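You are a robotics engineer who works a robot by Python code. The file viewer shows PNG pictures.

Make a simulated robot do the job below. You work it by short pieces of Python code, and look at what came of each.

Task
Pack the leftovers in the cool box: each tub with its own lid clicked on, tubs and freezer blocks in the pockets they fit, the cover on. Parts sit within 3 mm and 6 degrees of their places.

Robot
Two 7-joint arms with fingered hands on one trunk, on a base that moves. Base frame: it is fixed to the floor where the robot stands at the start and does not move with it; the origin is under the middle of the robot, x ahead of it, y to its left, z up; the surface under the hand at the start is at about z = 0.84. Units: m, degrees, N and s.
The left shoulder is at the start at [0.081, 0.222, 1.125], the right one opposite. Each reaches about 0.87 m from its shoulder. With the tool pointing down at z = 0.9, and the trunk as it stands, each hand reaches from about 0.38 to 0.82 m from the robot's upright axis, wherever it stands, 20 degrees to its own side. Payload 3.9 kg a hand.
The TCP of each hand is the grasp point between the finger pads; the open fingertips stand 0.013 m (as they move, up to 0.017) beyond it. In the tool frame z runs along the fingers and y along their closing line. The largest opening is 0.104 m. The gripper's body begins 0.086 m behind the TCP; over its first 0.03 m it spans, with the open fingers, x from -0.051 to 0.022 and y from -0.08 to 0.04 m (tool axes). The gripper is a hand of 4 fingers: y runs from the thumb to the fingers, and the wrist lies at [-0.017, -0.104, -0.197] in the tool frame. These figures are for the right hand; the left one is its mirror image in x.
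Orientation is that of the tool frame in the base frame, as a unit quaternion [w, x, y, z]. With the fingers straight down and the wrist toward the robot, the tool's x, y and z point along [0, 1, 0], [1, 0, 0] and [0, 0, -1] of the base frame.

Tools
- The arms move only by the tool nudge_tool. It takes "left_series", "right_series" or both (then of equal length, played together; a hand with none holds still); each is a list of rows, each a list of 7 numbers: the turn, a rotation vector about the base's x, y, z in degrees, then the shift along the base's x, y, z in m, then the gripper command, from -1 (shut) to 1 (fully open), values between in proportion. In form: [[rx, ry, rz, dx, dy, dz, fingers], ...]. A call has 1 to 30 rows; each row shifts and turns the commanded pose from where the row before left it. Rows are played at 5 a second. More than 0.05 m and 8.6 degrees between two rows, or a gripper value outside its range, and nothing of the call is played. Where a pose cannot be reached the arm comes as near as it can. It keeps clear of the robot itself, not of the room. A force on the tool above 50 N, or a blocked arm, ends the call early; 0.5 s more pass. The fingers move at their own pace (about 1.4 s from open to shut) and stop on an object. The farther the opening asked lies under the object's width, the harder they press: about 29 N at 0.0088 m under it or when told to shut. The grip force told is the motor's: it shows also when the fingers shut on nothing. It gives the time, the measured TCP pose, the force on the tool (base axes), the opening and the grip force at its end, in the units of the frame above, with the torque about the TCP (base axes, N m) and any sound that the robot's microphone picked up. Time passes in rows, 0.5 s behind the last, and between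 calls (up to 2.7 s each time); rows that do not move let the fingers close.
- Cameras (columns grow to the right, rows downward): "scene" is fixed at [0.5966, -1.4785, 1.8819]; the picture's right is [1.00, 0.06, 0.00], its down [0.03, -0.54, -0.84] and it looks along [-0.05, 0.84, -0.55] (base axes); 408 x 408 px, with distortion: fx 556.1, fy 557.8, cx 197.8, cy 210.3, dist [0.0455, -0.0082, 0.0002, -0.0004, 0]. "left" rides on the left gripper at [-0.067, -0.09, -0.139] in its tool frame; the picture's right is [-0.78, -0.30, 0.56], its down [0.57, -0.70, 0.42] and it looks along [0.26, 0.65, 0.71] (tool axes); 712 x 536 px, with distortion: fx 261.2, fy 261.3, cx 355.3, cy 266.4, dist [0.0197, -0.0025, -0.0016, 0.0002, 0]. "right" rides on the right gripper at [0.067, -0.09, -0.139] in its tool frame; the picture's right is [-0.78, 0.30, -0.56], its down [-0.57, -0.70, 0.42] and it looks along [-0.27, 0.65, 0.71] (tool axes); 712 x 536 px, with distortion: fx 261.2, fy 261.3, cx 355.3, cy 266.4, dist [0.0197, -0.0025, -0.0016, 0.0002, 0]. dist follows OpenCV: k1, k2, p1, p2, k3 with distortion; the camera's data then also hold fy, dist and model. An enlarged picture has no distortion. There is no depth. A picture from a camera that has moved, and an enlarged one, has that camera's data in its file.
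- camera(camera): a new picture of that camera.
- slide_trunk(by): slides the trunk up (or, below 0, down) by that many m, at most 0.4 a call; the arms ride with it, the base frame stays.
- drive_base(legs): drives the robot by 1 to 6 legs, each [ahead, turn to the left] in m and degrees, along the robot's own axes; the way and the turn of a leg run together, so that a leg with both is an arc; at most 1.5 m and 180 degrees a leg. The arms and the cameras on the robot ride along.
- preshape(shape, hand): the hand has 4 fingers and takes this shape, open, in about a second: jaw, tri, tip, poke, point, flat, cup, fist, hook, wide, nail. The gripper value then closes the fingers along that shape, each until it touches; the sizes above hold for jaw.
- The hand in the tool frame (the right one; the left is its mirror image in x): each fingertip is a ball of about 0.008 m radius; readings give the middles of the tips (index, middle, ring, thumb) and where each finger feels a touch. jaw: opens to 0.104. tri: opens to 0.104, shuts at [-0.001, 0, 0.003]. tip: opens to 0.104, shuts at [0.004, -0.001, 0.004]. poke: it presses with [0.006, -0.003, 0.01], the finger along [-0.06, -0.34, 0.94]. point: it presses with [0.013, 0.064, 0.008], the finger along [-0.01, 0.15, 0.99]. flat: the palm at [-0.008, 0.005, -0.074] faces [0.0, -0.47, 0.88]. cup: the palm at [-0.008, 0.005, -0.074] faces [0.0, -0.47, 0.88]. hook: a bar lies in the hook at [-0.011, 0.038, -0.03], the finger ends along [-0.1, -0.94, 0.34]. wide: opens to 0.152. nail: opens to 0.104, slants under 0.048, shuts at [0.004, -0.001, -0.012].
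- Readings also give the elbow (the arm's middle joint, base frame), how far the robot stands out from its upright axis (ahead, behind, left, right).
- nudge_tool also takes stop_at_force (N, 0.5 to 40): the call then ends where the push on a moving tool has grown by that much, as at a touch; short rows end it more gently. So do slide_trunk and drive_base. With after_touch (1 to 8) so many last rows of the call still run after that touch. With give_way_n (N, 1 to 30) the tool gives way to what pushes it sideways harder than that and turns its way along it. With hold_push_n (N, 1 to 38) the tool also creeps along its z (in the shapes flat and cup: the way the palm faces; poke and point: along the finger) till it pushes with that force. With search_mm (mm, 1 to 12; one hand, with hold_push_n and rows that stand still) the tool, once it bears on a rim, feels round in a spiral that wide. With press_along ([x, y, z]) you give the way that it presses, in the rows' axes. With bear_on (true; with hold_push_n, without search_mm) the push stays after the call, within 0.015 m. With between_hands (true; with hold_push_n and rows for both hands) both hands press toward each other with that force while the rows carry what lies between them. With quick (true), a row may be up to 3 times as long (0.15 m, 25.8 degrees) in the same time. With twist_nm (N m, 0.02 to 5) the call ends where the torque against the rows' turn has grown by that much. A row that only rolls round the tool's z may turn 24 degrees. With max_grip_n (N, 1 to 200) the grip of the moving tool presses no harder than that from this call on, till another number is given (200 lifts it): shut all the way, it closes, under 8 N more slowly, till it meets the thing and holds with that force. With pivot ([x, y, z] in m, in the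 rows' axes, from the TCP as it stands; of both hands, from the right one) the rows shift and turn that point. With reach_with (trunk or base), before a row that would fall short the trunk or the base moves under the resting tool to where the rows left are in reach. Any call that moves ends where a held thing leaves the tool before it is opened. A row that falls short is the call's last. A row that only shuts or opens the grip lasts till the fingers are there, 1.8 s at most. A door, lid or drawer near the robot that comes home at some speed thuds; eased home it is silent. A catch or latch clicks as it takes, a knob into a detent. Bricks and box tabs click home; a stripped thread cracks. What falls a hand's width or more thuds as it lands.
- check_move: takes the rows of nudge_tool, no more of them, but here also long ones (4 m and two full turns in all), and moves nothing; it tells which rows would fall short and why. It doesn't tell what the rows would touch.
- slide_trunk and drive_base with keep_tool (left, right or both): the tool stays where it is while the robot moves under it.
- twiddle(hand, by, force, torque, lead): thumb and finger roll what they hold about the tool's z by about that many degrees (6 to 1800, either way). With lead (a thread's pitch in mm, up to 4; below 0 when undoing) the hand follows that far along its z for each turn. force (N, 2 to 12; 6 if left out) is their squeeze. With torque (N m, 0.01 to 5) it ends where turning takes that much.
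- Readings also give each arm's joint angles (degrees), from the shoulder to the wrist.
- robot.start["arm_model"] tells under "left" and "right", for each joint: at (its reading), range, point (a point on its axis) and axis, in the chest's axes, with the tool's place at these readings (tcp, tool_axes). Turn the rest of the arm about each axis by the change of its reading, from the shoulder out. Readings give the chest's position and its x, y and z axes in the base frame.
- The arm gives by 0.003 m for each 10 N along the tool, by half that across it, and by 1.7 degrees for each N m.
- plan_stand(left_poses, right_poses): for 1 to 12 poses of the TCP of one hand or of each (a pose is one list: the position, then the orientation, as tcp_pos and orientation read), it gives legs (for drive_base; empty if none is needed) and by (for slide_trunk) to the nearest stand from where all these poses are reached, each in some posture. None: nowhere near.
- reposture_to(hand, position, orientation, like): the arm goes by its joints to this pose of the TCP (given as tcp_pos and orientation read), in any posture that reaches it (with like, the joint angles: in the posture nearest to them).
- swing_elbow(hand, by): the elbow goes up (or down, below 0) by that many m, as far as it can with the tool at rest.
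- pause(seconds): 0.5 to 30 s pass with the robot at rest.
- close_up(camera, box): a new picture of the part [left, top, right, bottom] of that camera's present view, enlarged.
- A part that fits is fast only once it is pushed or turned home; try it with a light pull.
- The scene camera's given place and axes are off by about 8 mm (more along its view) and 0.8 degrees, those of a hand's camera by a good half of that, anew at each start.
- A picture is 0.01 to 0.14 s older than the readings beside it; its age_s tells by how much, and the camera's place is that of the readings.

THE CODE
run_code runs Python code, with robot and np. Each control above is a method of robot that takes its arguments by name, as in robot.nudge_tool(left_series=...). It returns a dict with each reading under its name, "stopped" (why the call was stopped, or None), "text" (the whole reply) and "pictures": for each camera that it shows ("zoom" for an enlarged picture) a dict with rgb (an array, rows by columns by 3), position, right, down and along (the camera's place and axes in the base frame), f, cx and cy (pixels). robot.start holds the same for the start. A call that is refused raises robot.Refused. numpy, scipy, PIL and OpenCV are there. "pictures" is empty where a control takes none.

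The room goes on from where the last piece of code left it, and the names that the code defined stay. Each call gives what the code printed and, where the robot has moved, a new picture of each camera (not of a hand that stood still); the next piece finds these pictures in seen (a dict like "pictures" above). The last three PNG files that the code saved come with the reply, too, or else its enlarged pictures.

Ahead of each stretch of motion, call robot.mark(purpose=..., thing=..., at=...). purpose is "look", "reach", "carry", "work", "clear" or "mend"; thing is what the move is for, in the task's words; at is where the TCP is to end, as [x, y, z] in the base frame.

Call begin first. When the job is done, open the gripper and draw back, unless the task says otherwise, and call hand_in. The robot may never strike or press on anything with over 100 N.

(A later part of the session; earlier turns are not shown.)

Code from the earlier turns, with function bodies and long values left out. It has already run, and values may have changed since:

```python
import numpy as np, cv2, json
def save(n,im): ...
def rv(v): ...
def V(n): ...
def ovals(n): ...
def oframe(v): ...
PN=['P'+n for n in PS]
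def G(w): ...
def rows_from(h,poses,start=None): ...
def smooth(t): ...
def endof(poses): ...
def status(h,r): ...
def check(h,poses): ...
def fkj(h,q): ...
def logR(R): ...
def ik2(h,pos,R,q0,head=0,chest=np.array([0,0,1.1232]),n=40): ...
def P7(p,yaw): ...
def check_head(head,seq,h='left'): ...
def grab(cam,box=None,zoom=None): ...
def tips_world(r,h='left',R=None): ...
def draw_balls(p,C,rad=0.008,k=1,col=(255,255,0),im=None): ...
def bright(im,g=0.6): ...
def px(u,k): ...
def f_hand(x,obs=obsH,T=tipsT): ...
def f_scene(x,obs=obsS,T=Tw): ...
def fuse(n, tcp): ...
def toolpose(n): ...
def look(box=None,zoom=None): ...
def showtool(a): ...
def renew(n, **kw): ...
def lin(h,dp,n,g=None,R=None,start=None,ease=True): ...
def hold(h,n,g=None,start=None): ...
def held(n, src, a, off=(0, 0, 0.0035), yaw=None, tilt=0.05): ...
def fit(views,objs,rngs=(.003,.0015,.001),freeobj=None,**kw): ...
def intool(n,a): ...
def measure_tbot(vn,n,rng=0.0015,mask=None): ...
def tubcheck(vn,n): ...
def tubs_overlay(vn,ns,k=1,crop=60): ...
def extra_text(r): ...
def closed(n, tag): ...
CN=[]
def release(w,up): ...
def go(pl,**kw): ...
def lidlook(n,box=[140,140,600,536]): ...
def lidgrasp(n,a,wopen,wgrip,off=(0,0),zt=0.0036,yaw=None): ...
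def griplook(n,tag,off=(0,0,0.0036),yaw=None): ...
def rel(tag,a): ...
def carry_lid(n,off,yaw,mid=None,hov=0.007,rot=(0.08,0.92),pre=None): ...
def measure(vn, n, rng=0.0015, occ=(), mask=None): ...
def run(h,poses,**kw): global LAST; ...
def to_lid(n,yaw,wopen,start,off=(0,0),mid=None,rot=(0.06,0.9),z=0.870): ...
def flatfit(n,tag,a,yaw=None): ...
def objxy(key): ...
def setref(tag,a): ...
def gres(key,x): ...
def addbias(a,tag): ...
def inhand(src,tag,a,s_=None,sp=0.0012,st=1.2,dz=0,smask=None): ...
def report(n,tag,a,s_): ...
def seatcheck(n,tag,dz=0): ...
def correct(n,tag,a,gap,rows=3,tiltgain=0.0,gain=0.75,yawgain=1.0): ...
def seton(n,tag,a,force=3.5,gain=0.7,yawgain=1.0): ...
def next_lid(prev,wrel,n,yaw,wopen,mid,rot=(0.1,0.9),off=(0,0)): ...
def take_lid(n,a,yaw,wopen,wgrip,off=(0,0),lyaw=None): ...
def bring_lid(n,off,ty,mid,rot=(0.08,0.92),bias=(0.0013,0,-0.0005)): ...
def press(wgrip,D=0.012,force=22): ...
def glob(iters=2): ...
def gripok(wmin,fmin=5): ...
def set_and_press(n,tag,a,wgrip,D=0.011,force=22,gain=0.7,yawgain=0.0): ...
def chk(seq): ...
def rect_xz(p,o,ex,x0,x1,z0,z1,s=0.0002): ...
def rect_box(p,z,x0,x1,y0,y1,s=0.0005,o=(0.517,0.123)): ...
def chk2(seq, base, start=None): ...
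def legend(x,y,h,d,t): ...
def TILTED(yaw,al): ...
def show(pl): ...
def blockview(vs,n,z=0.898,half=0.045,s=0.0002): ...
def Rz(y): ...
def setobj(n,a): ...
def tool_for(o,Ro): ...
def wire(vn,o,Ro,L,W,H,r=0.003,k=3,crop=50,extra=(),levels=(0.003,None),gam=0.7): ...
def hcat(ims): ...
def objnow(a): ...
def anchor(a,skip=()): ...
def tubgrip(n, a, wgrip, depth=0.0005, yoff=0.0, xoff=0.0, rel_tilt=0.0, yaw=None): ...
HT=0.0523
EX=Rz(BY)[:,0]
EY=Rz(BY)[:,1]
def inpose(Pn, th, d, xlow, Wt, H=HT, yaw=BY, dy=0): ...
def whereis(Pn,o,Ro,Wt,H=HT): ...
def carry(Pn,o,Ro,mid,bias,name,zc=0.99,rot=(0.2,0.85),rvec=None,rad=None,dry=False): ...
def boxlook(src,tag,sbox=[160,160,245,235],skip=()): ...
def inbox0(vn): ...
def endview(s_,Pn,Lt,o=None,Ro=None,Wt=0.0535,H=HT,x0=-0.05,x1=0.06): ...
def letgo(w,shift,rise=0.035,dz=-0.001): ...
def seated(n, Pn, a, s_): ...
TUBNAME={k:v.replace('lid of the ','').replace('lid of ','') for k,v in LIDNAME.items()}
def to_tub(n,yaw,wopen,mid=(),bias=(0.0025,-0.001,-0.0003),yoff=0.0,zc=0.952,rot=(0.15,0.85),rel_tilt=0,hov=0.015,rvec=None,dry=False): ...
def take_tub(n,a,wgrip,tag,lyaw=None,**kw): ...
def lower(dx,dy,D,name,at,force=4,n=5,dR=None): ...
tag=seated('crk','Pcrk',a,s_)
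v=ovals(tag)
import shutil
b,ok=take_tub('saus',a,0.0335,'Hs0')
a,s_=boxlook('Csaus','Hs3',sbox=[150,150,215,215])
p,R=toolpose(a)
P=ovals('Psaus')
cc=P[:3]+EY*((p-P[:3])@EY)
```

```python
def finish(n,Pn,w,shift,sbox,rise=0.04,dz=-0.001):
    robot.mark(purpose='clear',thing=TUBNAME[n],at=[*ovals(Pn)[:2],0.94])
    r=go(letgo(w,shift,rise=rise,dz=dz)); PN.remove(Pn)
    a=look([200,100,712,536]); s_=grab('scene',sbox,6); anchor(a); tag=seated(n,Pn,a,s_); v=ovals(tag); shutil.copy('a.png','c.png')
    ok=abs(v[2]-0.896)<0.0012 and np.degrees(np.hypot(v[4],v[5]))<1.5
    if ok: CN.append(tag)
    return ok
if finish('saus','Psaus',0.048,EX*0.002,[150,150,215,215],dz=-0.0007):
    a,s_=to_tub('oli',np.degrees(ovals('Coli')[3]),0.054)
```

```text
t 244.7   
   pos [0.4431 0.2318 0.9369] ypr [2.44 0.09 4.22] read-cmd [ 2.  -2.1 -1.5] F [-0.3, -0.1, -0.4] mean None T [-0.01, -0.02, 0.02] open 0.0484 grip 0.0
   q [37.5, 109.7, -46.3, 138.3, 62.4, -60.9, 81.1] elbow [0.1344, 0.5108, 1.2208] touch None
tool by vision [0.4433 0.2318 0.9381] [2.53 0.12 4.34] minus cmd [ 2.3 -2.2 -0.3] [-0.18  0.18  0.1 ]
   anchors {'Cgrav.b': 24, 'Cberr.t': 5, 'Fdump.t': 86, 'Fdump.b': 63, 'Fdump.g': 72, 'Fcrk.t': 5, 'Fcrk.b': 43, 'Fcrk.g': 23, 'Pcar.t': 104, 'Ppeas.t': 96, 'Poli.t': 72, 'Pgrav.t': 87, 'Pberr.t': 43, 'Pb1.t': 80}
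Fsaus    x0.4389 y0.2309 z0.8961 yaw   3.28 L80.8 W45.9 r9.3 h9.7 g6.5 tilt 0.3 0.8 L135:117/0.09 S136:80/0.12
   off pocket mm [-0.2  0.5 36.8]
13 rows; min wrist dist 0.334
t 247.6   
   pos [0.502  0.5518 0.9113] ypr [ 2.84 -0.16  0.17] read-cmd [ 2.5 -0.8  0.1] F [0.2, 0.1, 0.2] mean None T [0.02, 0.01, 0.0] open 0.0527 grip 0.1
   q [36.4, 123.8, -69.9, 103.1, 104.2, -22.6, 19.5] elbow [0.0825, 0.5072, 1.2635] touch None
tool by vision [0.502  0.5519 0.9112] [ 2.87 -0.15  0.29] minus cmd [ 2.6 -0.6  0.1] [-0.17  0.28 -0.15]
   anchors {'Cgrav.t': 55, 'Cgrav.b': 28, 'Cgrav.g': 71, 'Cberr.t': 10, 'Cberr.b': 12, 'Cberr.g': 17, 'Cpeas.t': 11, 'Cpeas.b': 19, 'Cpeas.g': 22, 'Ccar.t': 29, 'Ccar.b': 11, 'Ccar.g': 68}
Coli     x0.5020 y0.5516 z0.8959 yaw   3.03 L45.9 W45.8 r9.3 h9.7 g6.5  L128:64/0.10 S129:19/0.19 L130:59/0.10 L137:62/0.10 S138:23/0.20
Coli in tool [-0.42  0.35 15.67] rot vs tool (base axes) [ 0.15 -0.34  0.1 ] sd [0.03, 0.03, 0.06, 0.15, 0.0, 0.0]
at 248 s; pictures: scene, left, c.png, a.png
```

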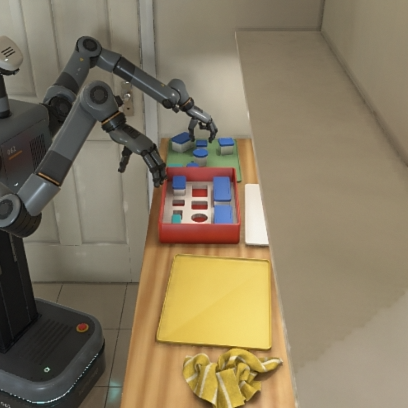

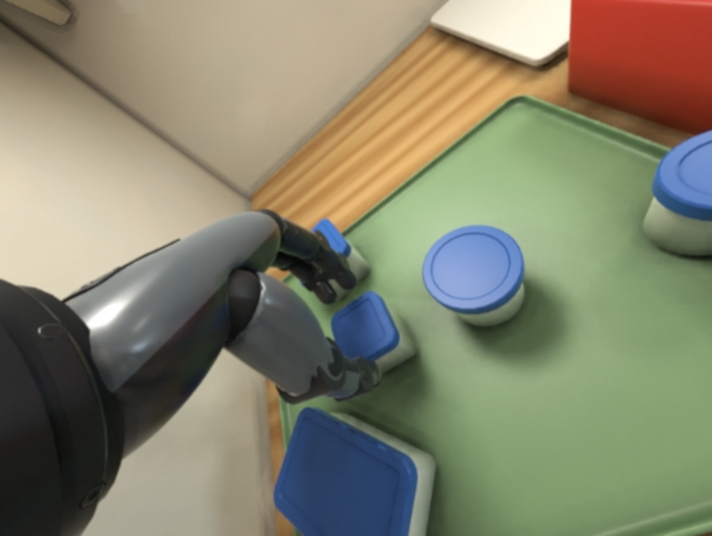

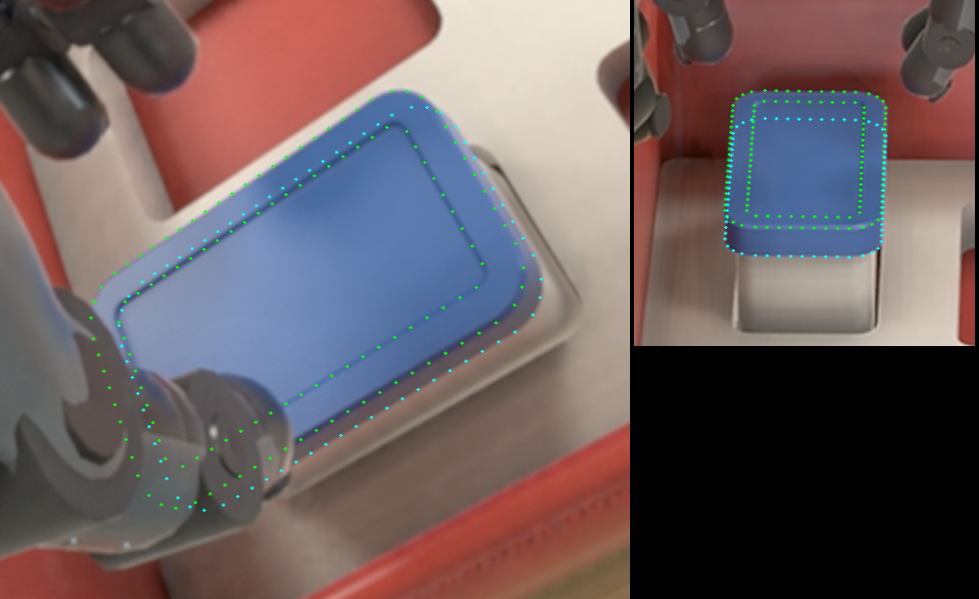

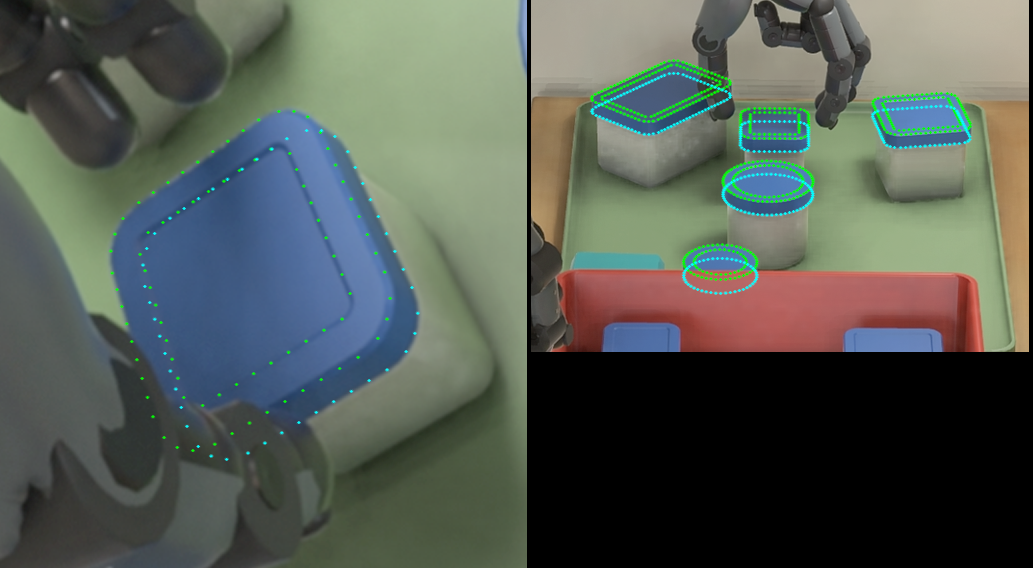

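```python
b,ok=take_tub('oli',a,0.0345,'Ho0',xoff=0.001)
if ok:
    CN.remove('Coli')
    o,Ro=inpose('Poli',-4,-0.005,0.0014,0.0405)
    r=carry('Poli',o,Ro,[],[0.0033,-0.002,-0.0003],TUBNAME['oli'],rot=(0.22,0.8)); gripok(0.033)
    if r:
        a,s_=boxlook('Coli','Ho2',sbox=[150,155,215,220])
        whereis('Poli',*oframe(ovals('Ho2')),0.0405); whereis('Poli',*objnow(a),0.0405)
        save('c.png',hcat([wire(a,*oframe(ovals('Ho2')),.0405,.0405,HT,r=.0064,extra=['Poli'],k=2,levels=(0.0097,None)),endview(s_,'Poli',0.0405,*oframe(ovals('Ho2')),Wt=0.0405,x0=-0.06,x1=0.04)]))
```

```text
shift mm [  0.3  -1.4 -16.2]
t 250.3   
   pos [0.5019 0.5505 0.895 ] ypr [ 3.   -0.17 -0.48] read-cmd [ 2.1 -0.8  0. ] F [0.8, 0.5, -1.1] mean [0.06, 0.0, -0.01] T [0.0, -0.04, 0.02] open 0.0391 grip 13.9
   q [34.4, 122.5, -70.4, 103.5, 100.1, -19.4, 23.3] elbow [0.0883, 0.509, 1.2567] touch [[-0.0092, 0.0228, 0.0039], [0.0117, 0.023, 0.0038], None, [-0.0007, -0.0235, 0.0026]]
grip ok
tool by vision [0.5022 0.5499 0.8956] [ 2.97 -0.11 -0.16] minus cmd [ 2.5 -1.4  0.6] [-0.21  0.08 -0.13]
   anchors {'Cgrav.t': 55, 'Cgrav.b': 26, 'Cgrav.g': 71, 'Cberr.t': 8, 'Cberr.b': 13, 'Cberr.g': 12, 'Cpeas.t': 13, 'Cpeas.b': 20, 'Cpeas.g': 24, 'Ccar.t': 26, 'Ccar.b': 22, 'Ccar.g': 72}
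Ho0      x0.5021 y0.5520 z0.8959 yaw   3.01 L45.9 W45.8 r9.3 h9.7 g6.5  L139:58/0.09
Ho0 in tool [ 2.08  0.01 -0.29] rot vs tool (base axes) [0.1  0.16 0.05] sd [0.16, 0.1, 0.0, 0.55, 0.0, 0.0]
20 rows; min wrist dist 0.349 target [0.4467 0.1435 0.9176] [ 2.7  -0.11  3.85]
t 254.8   
   pos [0.4446 0.1435 0.9175] ypr [ 2.67 -0.23  3.9 ] read-cmd [ 1.2 -2.  -0.4] F [0.2, -0.5, -1.3] mean None T [0.03, 0.0, -0.01] open 0.0392 grip 15.6
   q [39.9, 83.5, -45.9, 134.2, 50.1, -81.4, 86.2] elbow [0.2087, 0.4754, 1.1199] touch [[-0.0092, 0.0231, 0.004], [0.0107, 0.0234, 0.0045], None, [0.0006, -0.0236, 0.0035]]
grip ok
tool by vision [0.4454 0.1432 0.9172] [ 2.72 -0.24  3.88] minus cmd [ 1.9 -2.2 -0.7] [-0.13  0.03  0.03]
   anchors {'Fdump.t': 32, 'Fdump.b': 29, 'Fdump.g': 48, 'Fcrk.t': 44, 'Fcrk.b': 51, 'Fcrk.g': 20, 'Fsaus.t': 24, 'Fsaus.g': 27, 'Pcar.t': 5, 'Ppeas.t': 58, 'Poli.t': 23, 'Pgrav.t': 87, 'Pberr.t': 66, 'Pb1.t': 80}
hand only: Ho2 in tool [ 1.42 -0.14 -0.18] rot vs tool (base axes) [0.22 0.33 0.99] sd [0.44, 0.34, 0.83, 0.53, 0.7, 0.74]
Ho2      x0.4449 y0.1445 z0.9179 yaw   3.84 L45.9 W45.8 r9.3 h9.7 g6.5 tilt -0.4 4.4 L140:54/0.03 S141:33/0.11
Ho2 in tool [ 1.24 -0.47 -0.67] rot vs tool (base axes) [0.13 0.54 1.1 ] sd [0.16, 0.14, 0.3, 0.48, 0.65, 0.61]
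   near bottom edge: inside by -1.3  along -1.5  height 8.0
   far bottom edge: inside by 3.6  along -0.8  height 4.9
   lean toward robot -4.4, along 0.2, yaw off 1.08
   near bottom edge: inside by -0.5  along -0.3  height 7.5
   far bottom edge: inside by 2.8  along -0.3  height 4.6
   lean toward robot -4.0, along 0.1, yaw off 0.02
at 255 s; pictures: scene, left, a.png, b.png, c.png
```

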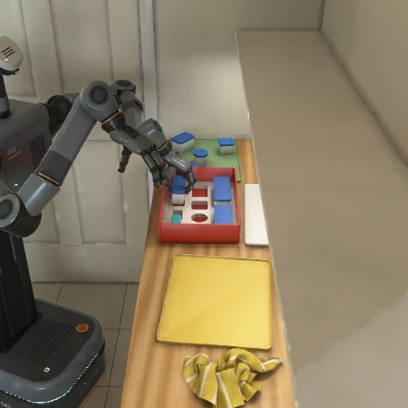

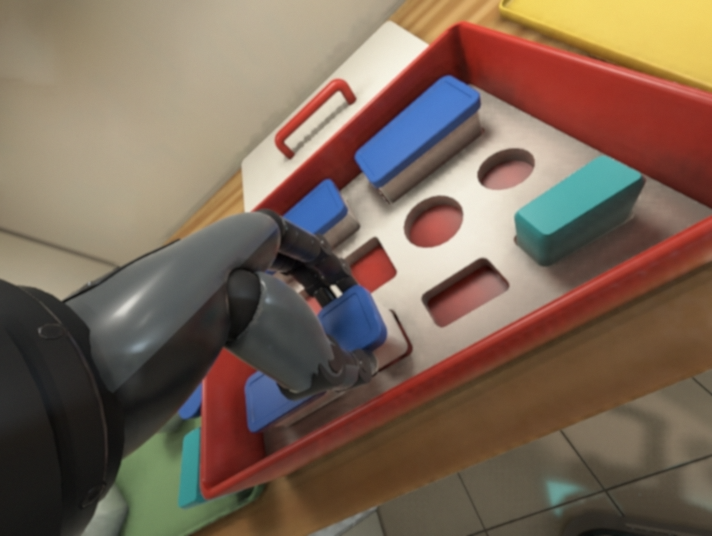

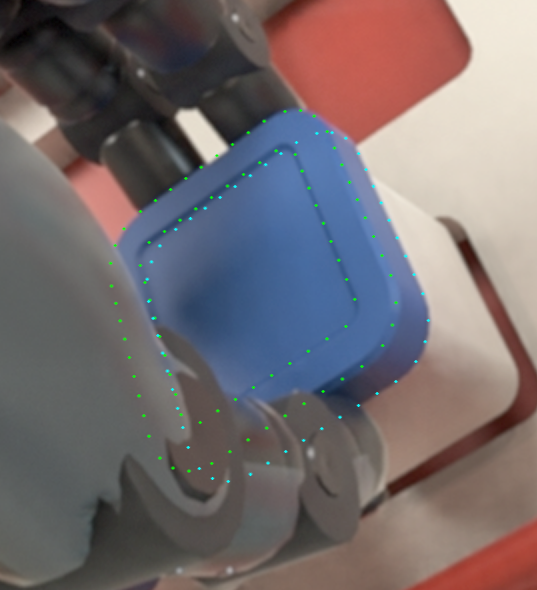

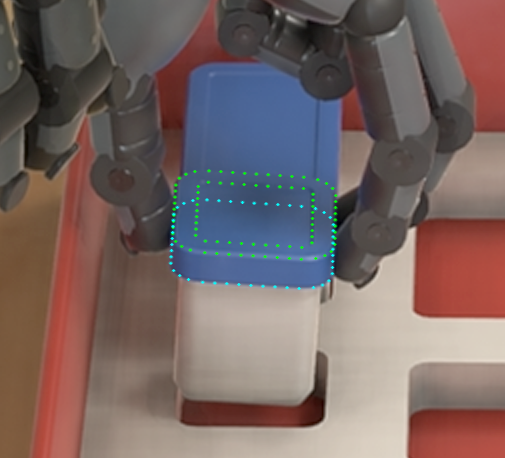

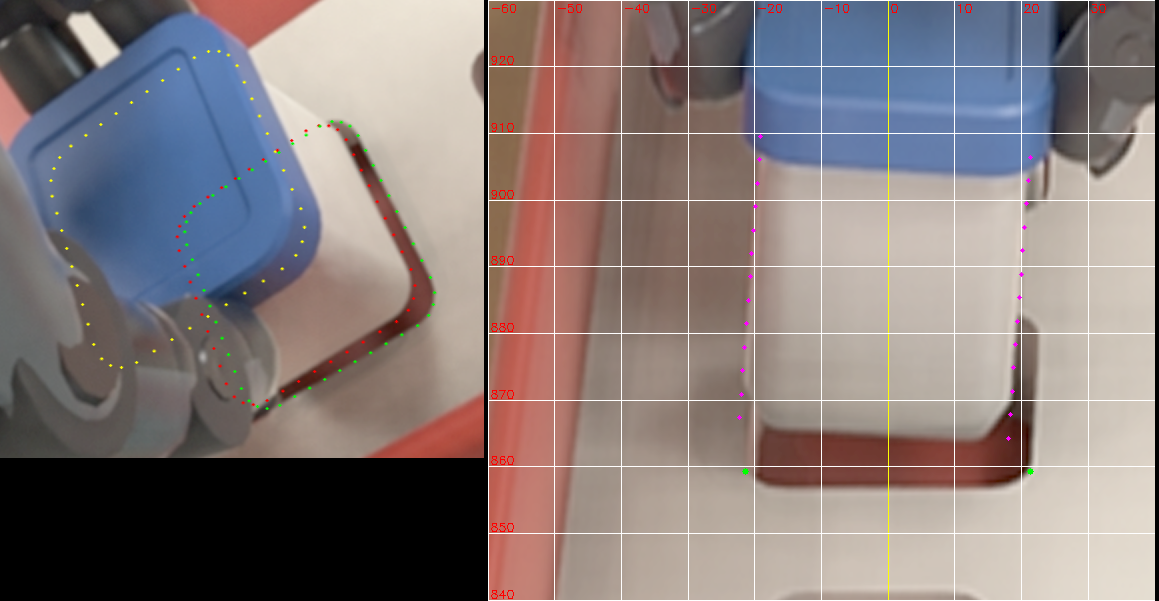

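```python
r=lower(0.0010,-0.0001,0.0195,TUBNAME['oli'],[0.446,0.1445,0.898],dR=Rz(-0.4))
a,s_=boxlook('Coli','Ho3',sbox=[150,155,215,220])
whereis('Poli',*oframe(ovals('Ho3')),0.0405); whereis('Poli',*objnow(a),0.0405)
```

```text
t 256.4   
   pos [0.4472 0.1446 0.898 ] ypr [ 2.18 -0.25  3.73] read-cmd [ 2.8 -0.8 -0.4] F [0.3, 0.7, -0.1] mean None T [-0.01, -0.02, -0.03] open 0.0395 grip 16.1
   q [38.2, 82.6, -47.4, 133.3, 47.0, -79.5, 86.2] elbow [0.2093, 0.4784, 1.1112] touch [[-0.0087, 0.0225, 0.0044], [0.011, 0.023, 0.0038], None, [0.0003, -0.0235, 0.0032]]
tool by vision [0.4469 0.1443 0.8987] [ 2.2  -0.25  3.87] minus cmd [ 2.5 -1.1  0.3] [-0.13  0.02 -0.1 ]
   anchors {'Fdump.t': 27, 'Fdump.b': 33, 'Fdump.g': 40, 'Fcrk.t': 43, 'Fcrk.b': 45, 'Fcrk.g': 20, 'Fsaus.t': 29, 'Fsaus.g': 37, 'Pcar.t': 8, 'Ppeas.t': 61, 'Poli.t': 21, 'Pgrav.t': 87, 'Pberr.t': 66, 'Pb1.t': 80}
hand only: Ho3 in tool [ 1.45  0.02 -0.16] rot vs tool (base axes) [0.35 0.38 0.91] sd [0.47, 0.35, 0.88, 0.54, 0.73, 0.76]
Ho3      x0.4465 y0.1454 z0.8997 yaw   3.38 L45.9 W45.8 r9.3 h9.7 g6.5 tilt -0.0 4.6 L142:53/0.03 S143:38/0.10
Ho3 in tool [ 1.15 -0.5  -0.98] rot vs tool (base axes) [0.44 0.78 1.16] sd [0.15, 0.14, 0.26, 0.48, 0.56, 0.6]
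   near bottom edge: inside by 0.1  along -0.2  height -10.1
   far bottom edge: inside by 2.2  along 0.3  height -13.4
   lean toward robot -4.6, along -0.2, yaw off 0.64
   near bottom edge: inside by 1.1  along 0.9  height -11.1
   far bottom edge: inside by 1.2  along 0.5  height -13.9
   lean toward robot -4.0, along 0.1, yaw off -0.51
at 256 s; pictures: scene, left, a.png, b.png
```

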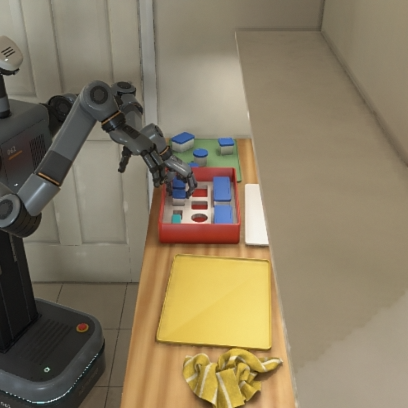

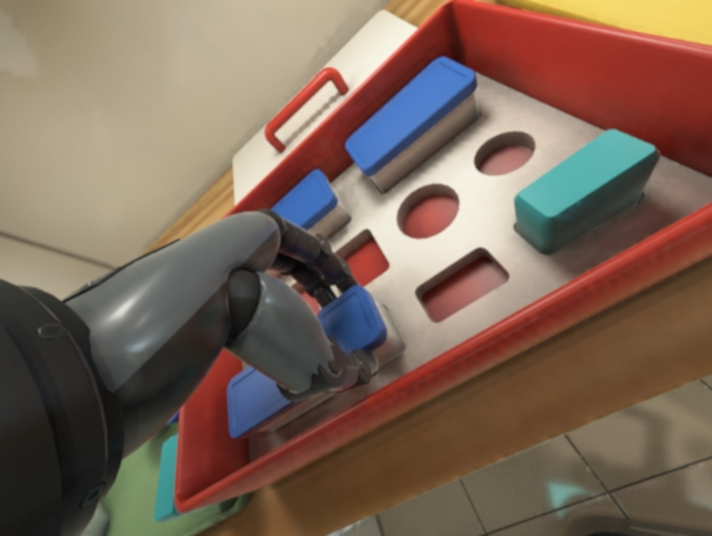

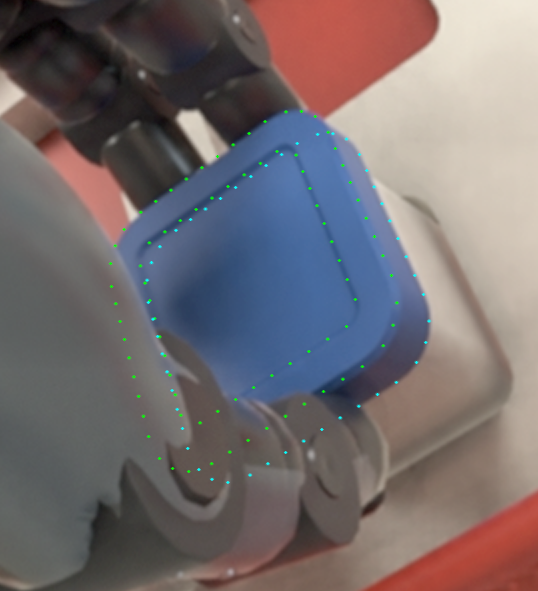

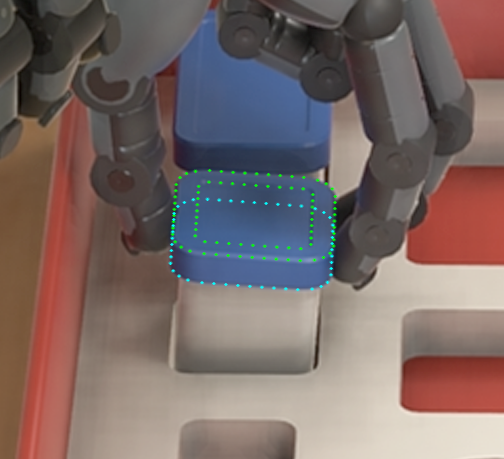

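```python
if finish('oli','Poli',0.048,EX*0.0015,[150,155,215,220],dz=-0.001):
    a,s_=to_tub('car',np.degrees(ovals('Ccar')[3])%360,0.066,mid=[(0.49,0.37)],rot=(0.03,0.92),bias=(0.003,0.0,0.0004))
```

```text
t 258.5   
   pos [0.4467 0.1438 0.9368] ypr [ 2.1  -0.26  3.73] read-cmd [ 0.8 -1.7 -1.6] F [-0.1, 0.3, 0.0] mean None T [0.0, 0.01, 0.04] open 0.0474 grip 0.1
   q [43.8, 85.7, -45.5, 134.5, 54.9, -81.8, 85.0] elbow [0.21, 0.4765, 1.1327] touch None
tool by vision [0.4469 0.1428 0.9384] [ 2.2  -0.27  3.84] minus cmd [ 0.9 -2.7  0. ] [-0.15 -0.01 -0.09]
   anchors {'Cberr.t': 12, 'Cberr.g': 21, 'Fdump.t': 21, 'Fdump.b': 31, 'Fdump.g': 47, 'Fcrk.t': 74, 'Fcrk.b': 52, 'Fcrk.g': 55, 'Fsaus.t': 20, 'Fsaus.g': 29, 'Pcar.t': 29, 'Ppeas.t': 82, 'Pgrav.t': 87, 'Pberr.t': 66, 'Pb1.t': 80}
Foli     x0.4436 y0.1441 z0.8958 yaw   3.34 L45.9 W45.8 r9.3 h9.7 g6.5 tilt -0.7 0.2 L144:82/0.10 S145:35/0.11
   off pocket mm [ 0.3 -1.3 36.5]
24 rows; min wrist dist 0.351
t 263.8   
   pos [0.4217 0.5964 0.9107] ypr [141.59   0.    -0.26] read-cmd [ 3.  -1.2  0.1] F [-0.2, 0.0, 0.3] mean None T [-0.03, 0.01, 0.01] open 0.0663 grip 0.0
   q [27.2, 103.0, -45.4, 86.7, 90.0, -106.7, 155.7] elbow [0.1474, 0.5118, 1.1891] touch None
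tool by vision [0.4216 0.5964 0.911 ] [ 1.4166e+02 -4.0000e-02 -2.4000e-01] minus cmd [ 2.9 -1.2  0.4] [ 0.18  0.16 -0.07]
   anchors {}
Ccar     x0.4218 y0.5975 z0.8960 yaw 141.80 L87.9 W58.8 r9.3 h9.7 g6.5  L137:127/0.19 S138:66/0.50 L139:120/0.13 L146:89/0.02 S147:44/0.43
Ccar in tool [-0.33 -0.2  15.59] rot vs tool (base axes) [-0.23 -0.18  0.16] sd [0.04, 0.04, 0.04, 0.08, 0.0, 0.0]
at 264 s; pictures: scene, left, c.png, a.png
```

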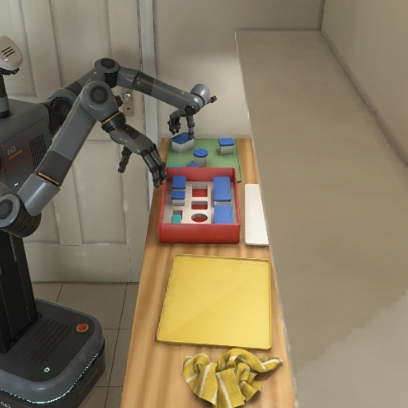

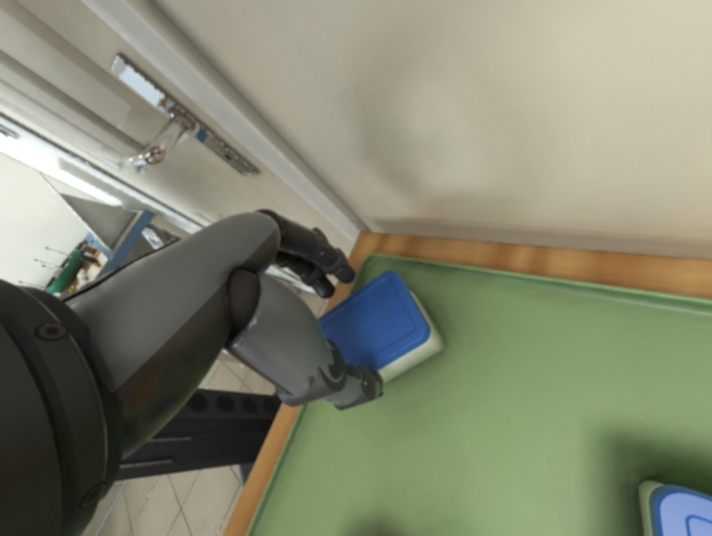

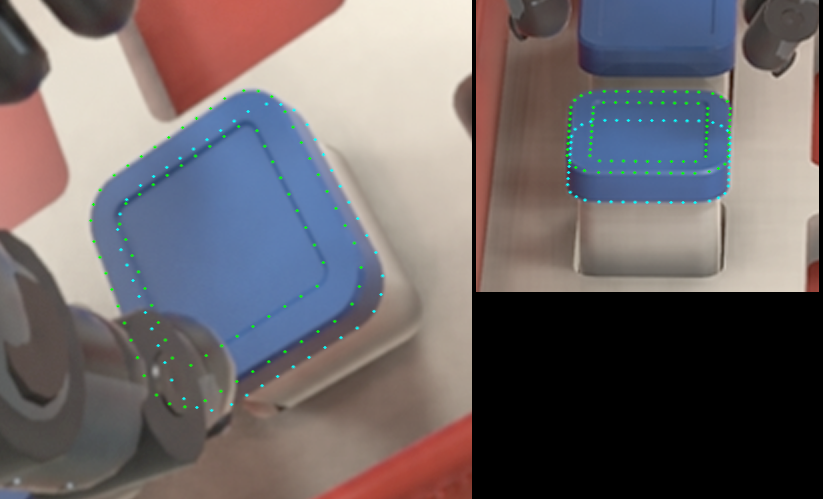

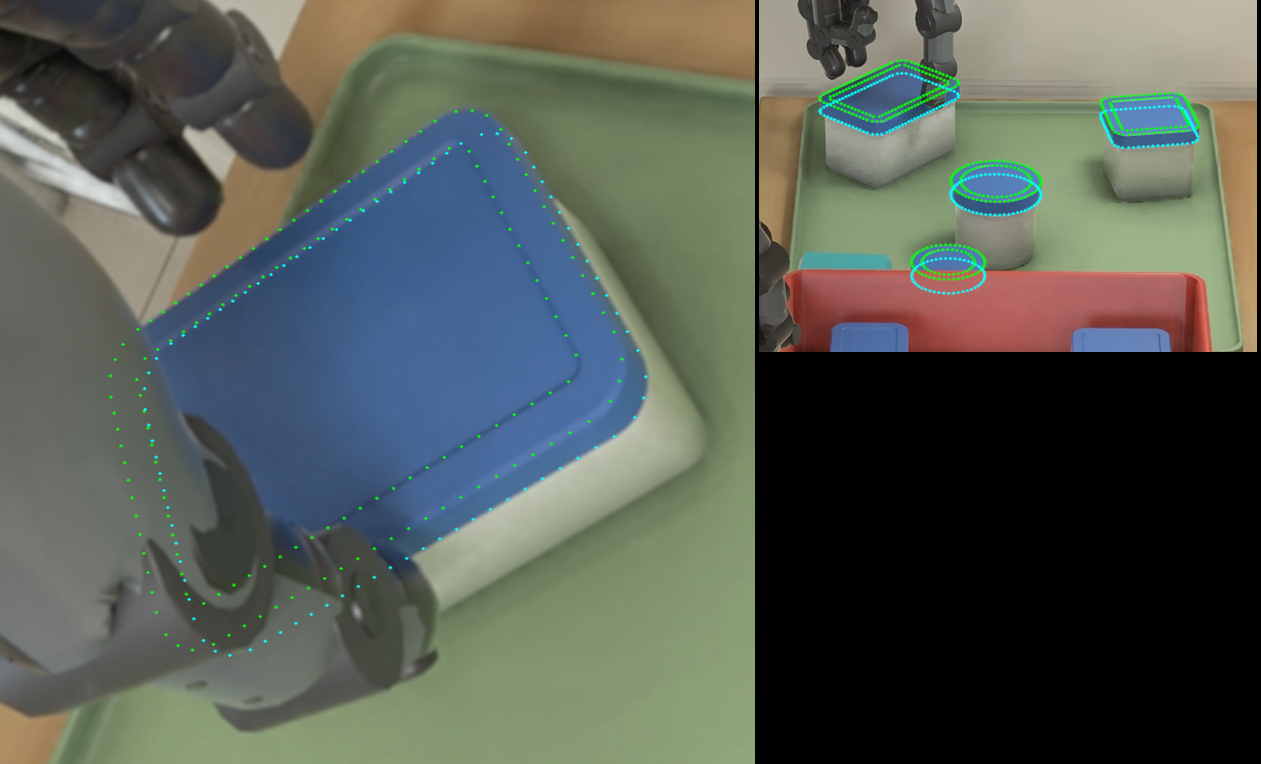

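```python
b,ok=take_tub('car',a,0.0465,'Hc0',depth=-0.0005)
if ok:
    CN.remove('Ccar')
    o,Ro=inpose('Pcar',3,-0.005,0.0014,0.0535)
    r=carry('Pcar',o,Ro,[(0.49,0.42)],[0.0026,-0.0016,-0.0002],TUBNAME['car'],rot=(0.12,0.85)); gripok(0.045)
    if r:
        a,s_=boxlook('Ccar','Hc2',sbox=[165,150,235,215])
        whereis('Pcar',*oframe(ovals('Hc2')),0.0535); whereis('Pcar',*objnow(a),0.0535)
        save('c.png',hcat([wire(a,*oframe(ovals('Hc2')),.0825,.0535,HT,r=.0064,extra=['Pcar'],k=2,levels=(0.0097,None)),endview(s_,'Pcar',0.0825,*oframe(ovals('Hc2')),Wt=0.0535,x0=-0.06,x1=0.06)]))
```

```text
shift mm [  0.3   0.2 -15.1]
t 266.4   
   pos [0.4213 0.5972 0.8961] ypr [141.59   0.    -0.26] read-cmd [ 2.3 -0.5  0.6] F [-0.4, 0.2, -0.7] mean [0.15, -0.14, -0.16] T [-0.01, -0.03, 0.02] open 0.0508 grip 12.0
   q [26.5, 101.6, -45.9, 86.2, 89.2, -105.4, 156.2] elbow [0.1518, 0.5093, 1.1779] touch [[-0.0105, 0.0279, 0.0036], [0.0109, 0.0275, 0.004], None, [-0.0002, -0.0308, 0.0034]]
grip ok
tool by vision [0.4221 0.5968 0.8962] [ 1.4163e+02 -3.0000e-02 -1.1000e-01] minus cmd [ 3.1 -1.   0.8] [ 0.25  0.19 -0.22]
   anchors {'Cpeas.b': 4}
Hc0      x0.4227 y0.5960 z0.8960 yaw 141.65 L87.9 W58.8 r9.3 h9.7 g6.5  L148:118/0.08
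Hc0 in tool [ 0.3  -0.87 -0.  ] rot vs tool (base axes) [-0.08 -0.07  0.02] sd [0.32, 0.51, 0.0, 0.24, 0.0, 0.0]
28 rows; min wrist dist 0.374 target [0.5107 0.2305 0.918 ] [ 2.73 -0.02 -3.1 ]
t 272.3   
   pos [0.5097 0.2308 0.9182] ypr [ 2.68 -0.23 -3.08] read-cmd [ 1.6 -1.3 -0. ] F [0.0, -0.1, -1.0] mean None T [-0.02, -0.05, 0.01] open 0.0519 grip 17.6
   q [31.3, 96.5, -43.4, 127.2, 47.0, -62.0, 80.7] elbow [0.1679, 0.5065, 1.1611] touch [[-0.0096, 0.0281, 0.004], [0.011, 0.0281, 0.0041], None, [0.0002, -0.0314, 0.0038]]
grip ok
tool by vision [0.5105 0.2304 0.9179] [ 2.69  0.02 -2.98] minus cmd [ 2.3 -1.8 -0.3] [ 0.04  0.13 -0.04]
   anchors {'Cberr.t': 24, 'Cberr.g': 33, 'Fdump.t': 76, 'Fdump.b': 31, 'Fdump.g': 79, 'Fcrk.t': 20, 'Fcrk.b': 54, 'Fcrk.g': 63, 'Fsaus.t': 24, 'Fsaus.b': 15, 'Fsaus.g': 86, 'Foli.t': 41, 'Foli.g': 46, 'Pcar.t': 29, 'Ppeas.t': 96, 'Pgrav.t': 87, 'Pberr.t': 26, 'Pb1.t': 40}
hand only: Hc2 in tool [-0.1  -1.5  -1.36] rot vs tool (base axes) [ 0.75 -0.71 -0.11] sd [0.43, 0.19, 0.7, 0.3, 0.53, 0.58]
Hc2      x0.5092 y0.2303 z0.9187 yaw   2.32 L87.9 W58.8 r9.3 h9.7 g6.5 tilt 0.5 -4.0 L149:105/0.06 S150:91/0.25
Hc2 in tool [-0.02 -1.19 -0.82] rot vs tool (base axes) [ 0.32 -0.99 -0.36] sd [0.1, 0.09, 0.17, 0.19, 0.24, 0.41]
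   near bottom edge: inside by 1.7  along -0.0  height 5.3
   far bottom edge: inside by 0.6  along -0.4  height 9.0
   lean toward robot 4.0, along -0.3, yaw off -0.44
   near bottom edge: inside by 1.0  along -0.1  height 5.0
   far bottom edge: inside by 1.2  along -0.1  height 7.6
   lean toward robot 2.9, along -0.0, yaw off -0.04
at 272 s; pictures: scene, left, a.png, b.png, c.png
```

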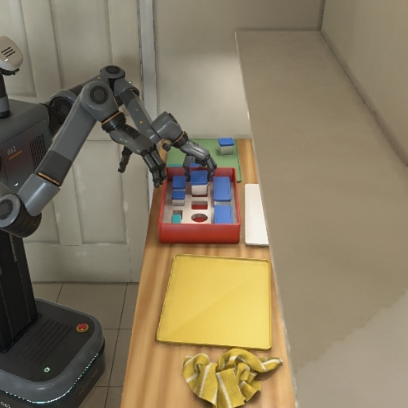

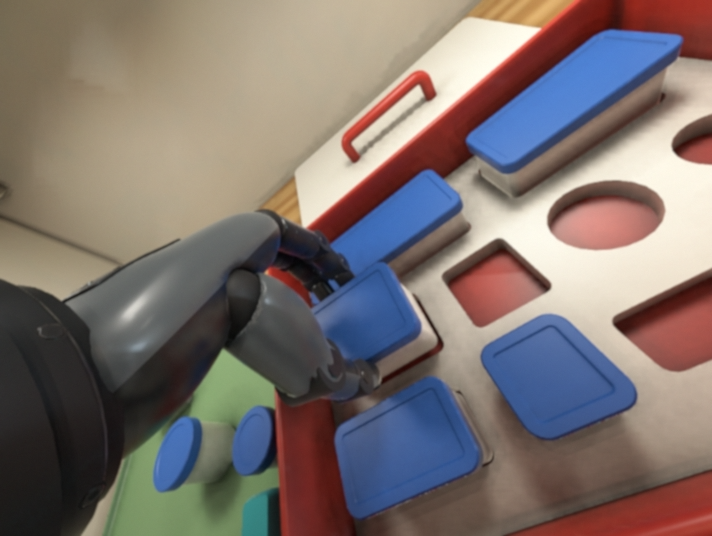

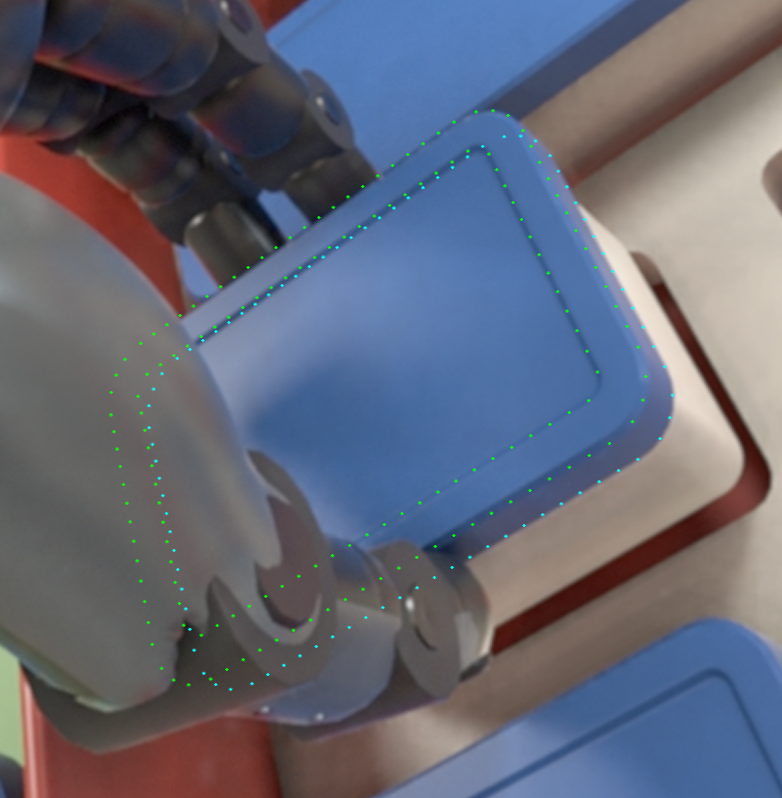

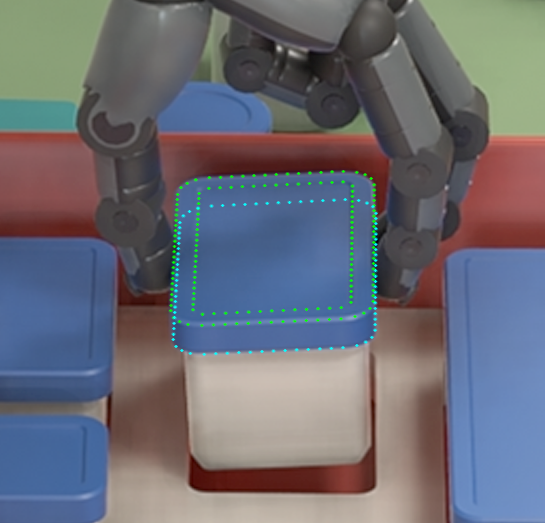

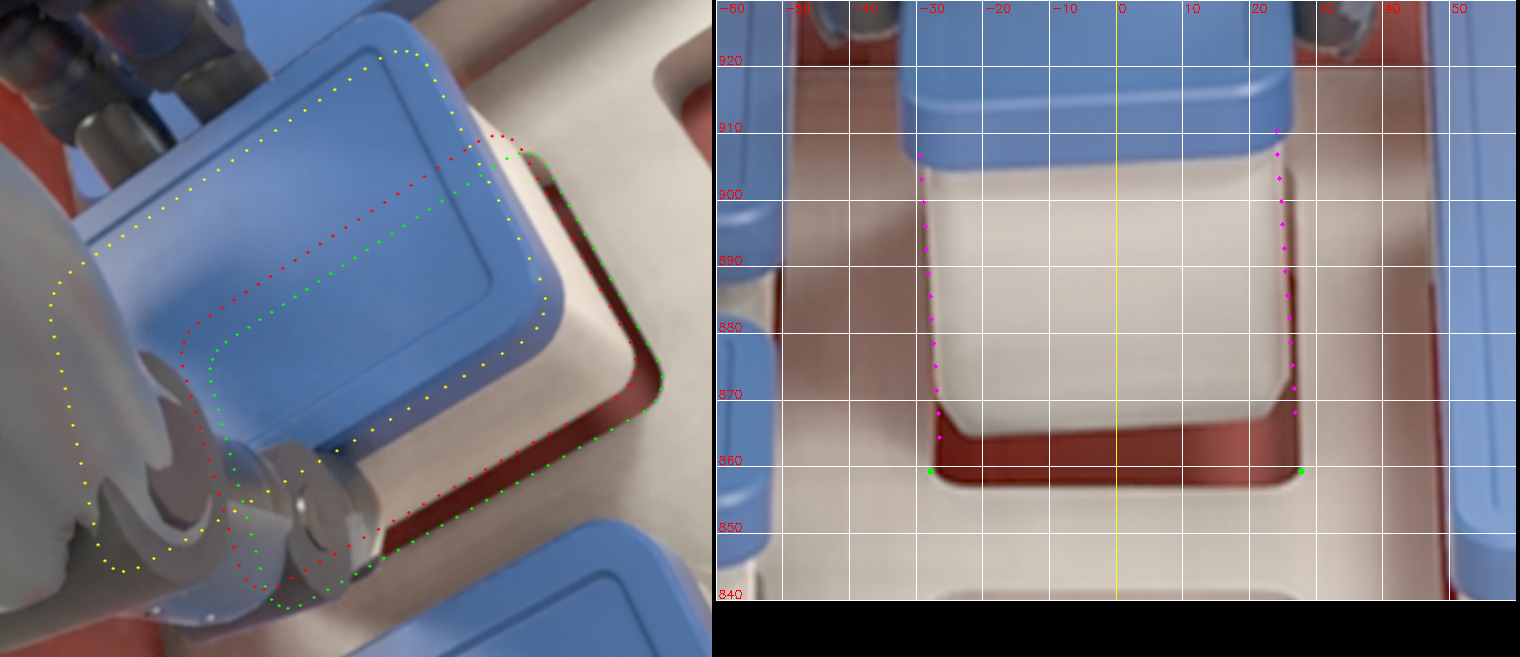

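```python
r=lower(0.0002,-0.0003,0.0172,TUBNAME['car'],[0.511,0.2305,0.901])
a,s_=boxlook('Ccar','Hc3',sbox=[165,150,235,215])
whereis('Pcar',*oframe(ovals('Hc3')),0.0535); whereis('Pcar',*objnow(a),0.0535)
def sideview(a,s_,Pn):
    p,R=toolpose(a); P=ovals(Pn); ims=[]
    for xo,x0,x1 in ((0,-0.07,-0.02),(0.011,0.02,0.07)):
        q=p+R[:,0]*xo; cc=P[:3]+EY*((q-P[:3])@EY); ims.append(rect_xz(V(s_),[cc[0],cc[1],0],EX,x0,x1,0.875,0.945,s=0.00012))
    return hcat(ims)
save('c.png',sideview(a,s_,'Pcar'))
```

```text
t 274.0   
   pos [0.5103 0.2301 0.8998] ypr [ 2.76 -0.07 -3.08] read-cmd [ 1.9 -1.7 -1.2] F [-0.5, 0.2, -2.2] mean None T [0.0, 0.01, 0.0] open 0.0515 grip 17.4
   q [29.9, 94.8, -44.6, 126.4, 43.9, -61.2, 81.8] elbow [0.1712, 0.5052, 1.155] touch [[-0.0094, 0.0283, 0.0047], [0.0102, 0.0284, 0.0036], None, [0.001, -0.0314, 0.0025]]
tool by vision [0.5106 0.2305 0.9   ] [ 2.74 -0.02 -2.91] minus cmd [ 2.3 -1.3 -1. ] [-0.01  0.19  0.01]
   anchors {'Cberr.t': 24, 'Cberr.b': 4, 'Cberr.g': 32, 'Fdump.t': 77, 'Fdump.b': 27, 'Fdump.g': 59, 'Fcrk.t': 10, 'Fcrk.b': 45, 'Fcrk.g': 28, 'Fsaus.t': 22, 'Fsaus.b': 15, 'Fsaus.g': 88, 'Foli.t': 42, 'Foli.g': 49, 'Pcar.t': 28, 'Ppeas.t': 96, 'Pgrav.t': 87, 'Pberr.t': 18, 'Pb1.t': 34}
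hand only: Hc3 in tool [ 0.05 -1.33 -0.73] rot vs tool (base axes) [ 0.71 -0.08  0.04] sd [0.43, 0.18, 0.69, 0.3, 0.43, 0.5]
Hc3      x0.5093 y0.2305 z0.9006 yaw   2.60 L87.9 W58.8 r9.3 h9.7 g6.5 tilt 0.5 -3.0 L151:120/0.05 S152:83/0.20
Hc3 in tool [ 0.05 -1.3  -0.72] rot vs tool (base axes) [ 0.4  -0.11 -0.14] sd [0.1, 0.09, 0.19, 0.18, 0.27, 0.3]
   near bottom edge: inside by 0.9  along 0.2  height -12.3
   far bottom edge: inside by 1.3  along 0.0  height -9.5
   lean toward robot 3.0, along -0.4, yaw off -0.16
   near bottom edge: inside by 1.1  along 0.0  height -12.9
   far bottom edge: inside by 1.1  along 0.0  height -10.3
   lean toward robot 2.8, along -0.0, yaw off 0.01
at 274 s; pictures: scene, left, a.png, b.png, c.png
```

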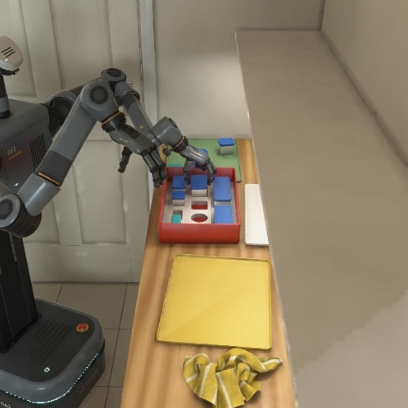

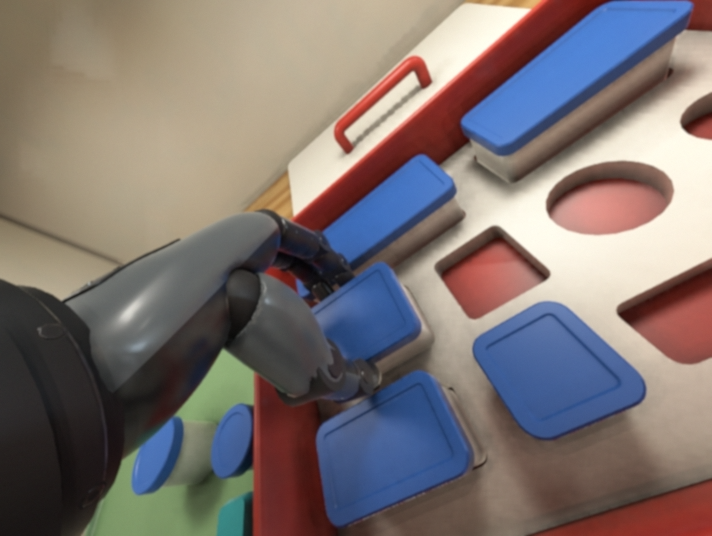

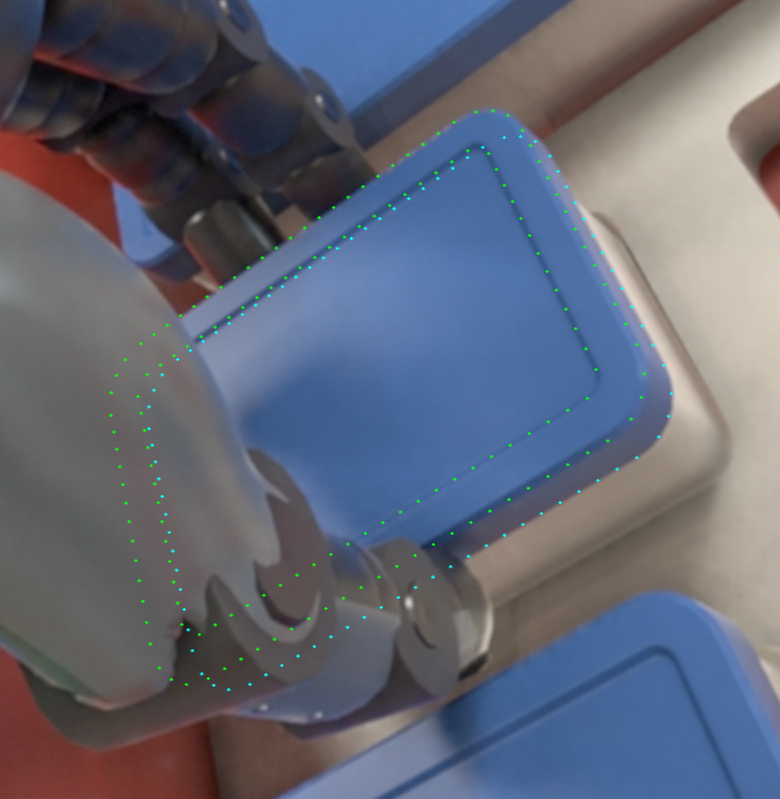

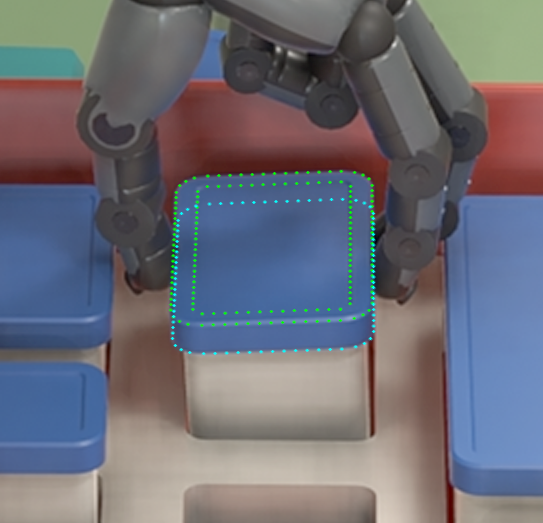

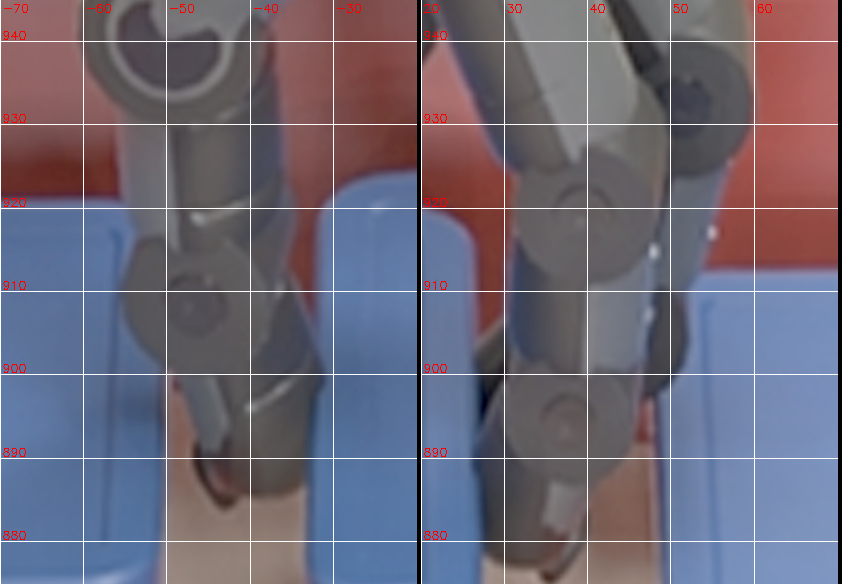

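```python
if finish('car','Pcar',0.058,EX*0.0003,[165,150,235,215],dz=0.0):
    a,s_=to_tub('peas',np.degrees(ovals('Cpeas')[3]),0.066)
```

```text
t 276.5   
   pos [0.5109 0.2297 0.9418] ypr [ 2.76 -0.07 -3.08] read-cmd [ 2.2 -2.1  0.8] F [-0.5, -0.5, -0.7] mean None T [0.01, -0.03, 0.03] open 0.0581 grip 0.0
   q [32.9, 97.9, -41.2, 127.6, 51.3, -63.4, 78.7] elbow [0.1659, 0.506, 1.172] touch None
tool by vision [0.512  0.2302 0.9413] [ 2.73 -0.01 -2.95] minus cmd [ 3.3 -1.6  0.3] [ 0.01  0.15 -0.01]
   anchors {'Cgrav.t': 4, 'Cgrav.b': 31, 'Cgrav.g': 7, 'Cberr.t': 23, 'Cberr.b': 6, 'Cberr.g': 41, 'Fdump.t': 74, 'Fdump.b': 35, 'Fdump.g': 129, 'Fcrk.t': 35, 'Fcrk.b': 68, 'Fcrk.g': 94, 'Fsaus.t': 21, 'Fsaus.b': 15, 'Fsaus.g': 87, 'Foli.t': 41, 'Foli.g': 44, 'Ppeas.t': 96, 'Pgrav.t': 87, 'Pberr.t': 30, 'Pb1.t': 45}
Fcar     x0.5112 y0.2315 z0.8961 yaw   2.19 L87.9 W58.8 r9.3 h9.7 g6.5 tilt 0.1 0.1 L153:131/0.04 S154:116/0.11
   off pocket mm [-1.   0.7 36.7]
14 rows; min wrist dist 0.376
t 279.8   
   pos [0.5982 0.5718 0.9112] ypr [12.75 -0.02 -0.16] read-cmd [ 0.3 -2.1 -0.2] F [-0.5, 0.2, 0.5] mean None T [0.02, -0.02, -0.01] open 0.0656 grip 0.1
   q [25.8, 101.5, -45.1, 78.0, 88.7, -39.3, 29.1] elbow [0.1518, 0.5146, 1.1757] touch None
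tool by vision [0.6    0.5723 0.9115] [12.84  0.09 -0.26] minus cmd [ 2.1 -1.6  0.1] [ 0.15 -0.24 -0.05]
   anchors {'Cgrav.t': 27, 'Cgrav.g': 33}
Cpeas    x0.6004 y0.5729 z0.8961 yaw  12.93 L58.9 W58.8 r9.3 h9.7 g6.5  S147:107/0.16 L146:5/0.07 L148:4/0.06 L155:117/0.10 S156:82/0.11
Cpeas in tool [ 0.44  0.48 15.61] rot vs tool (base axes) [-0.15  0.24  0.1 ] sd [0.04, 0.04, 0.07, 0.11, 0.0, 0.0]
at 280 s; pictures: scene, left, c.png, a.png
```

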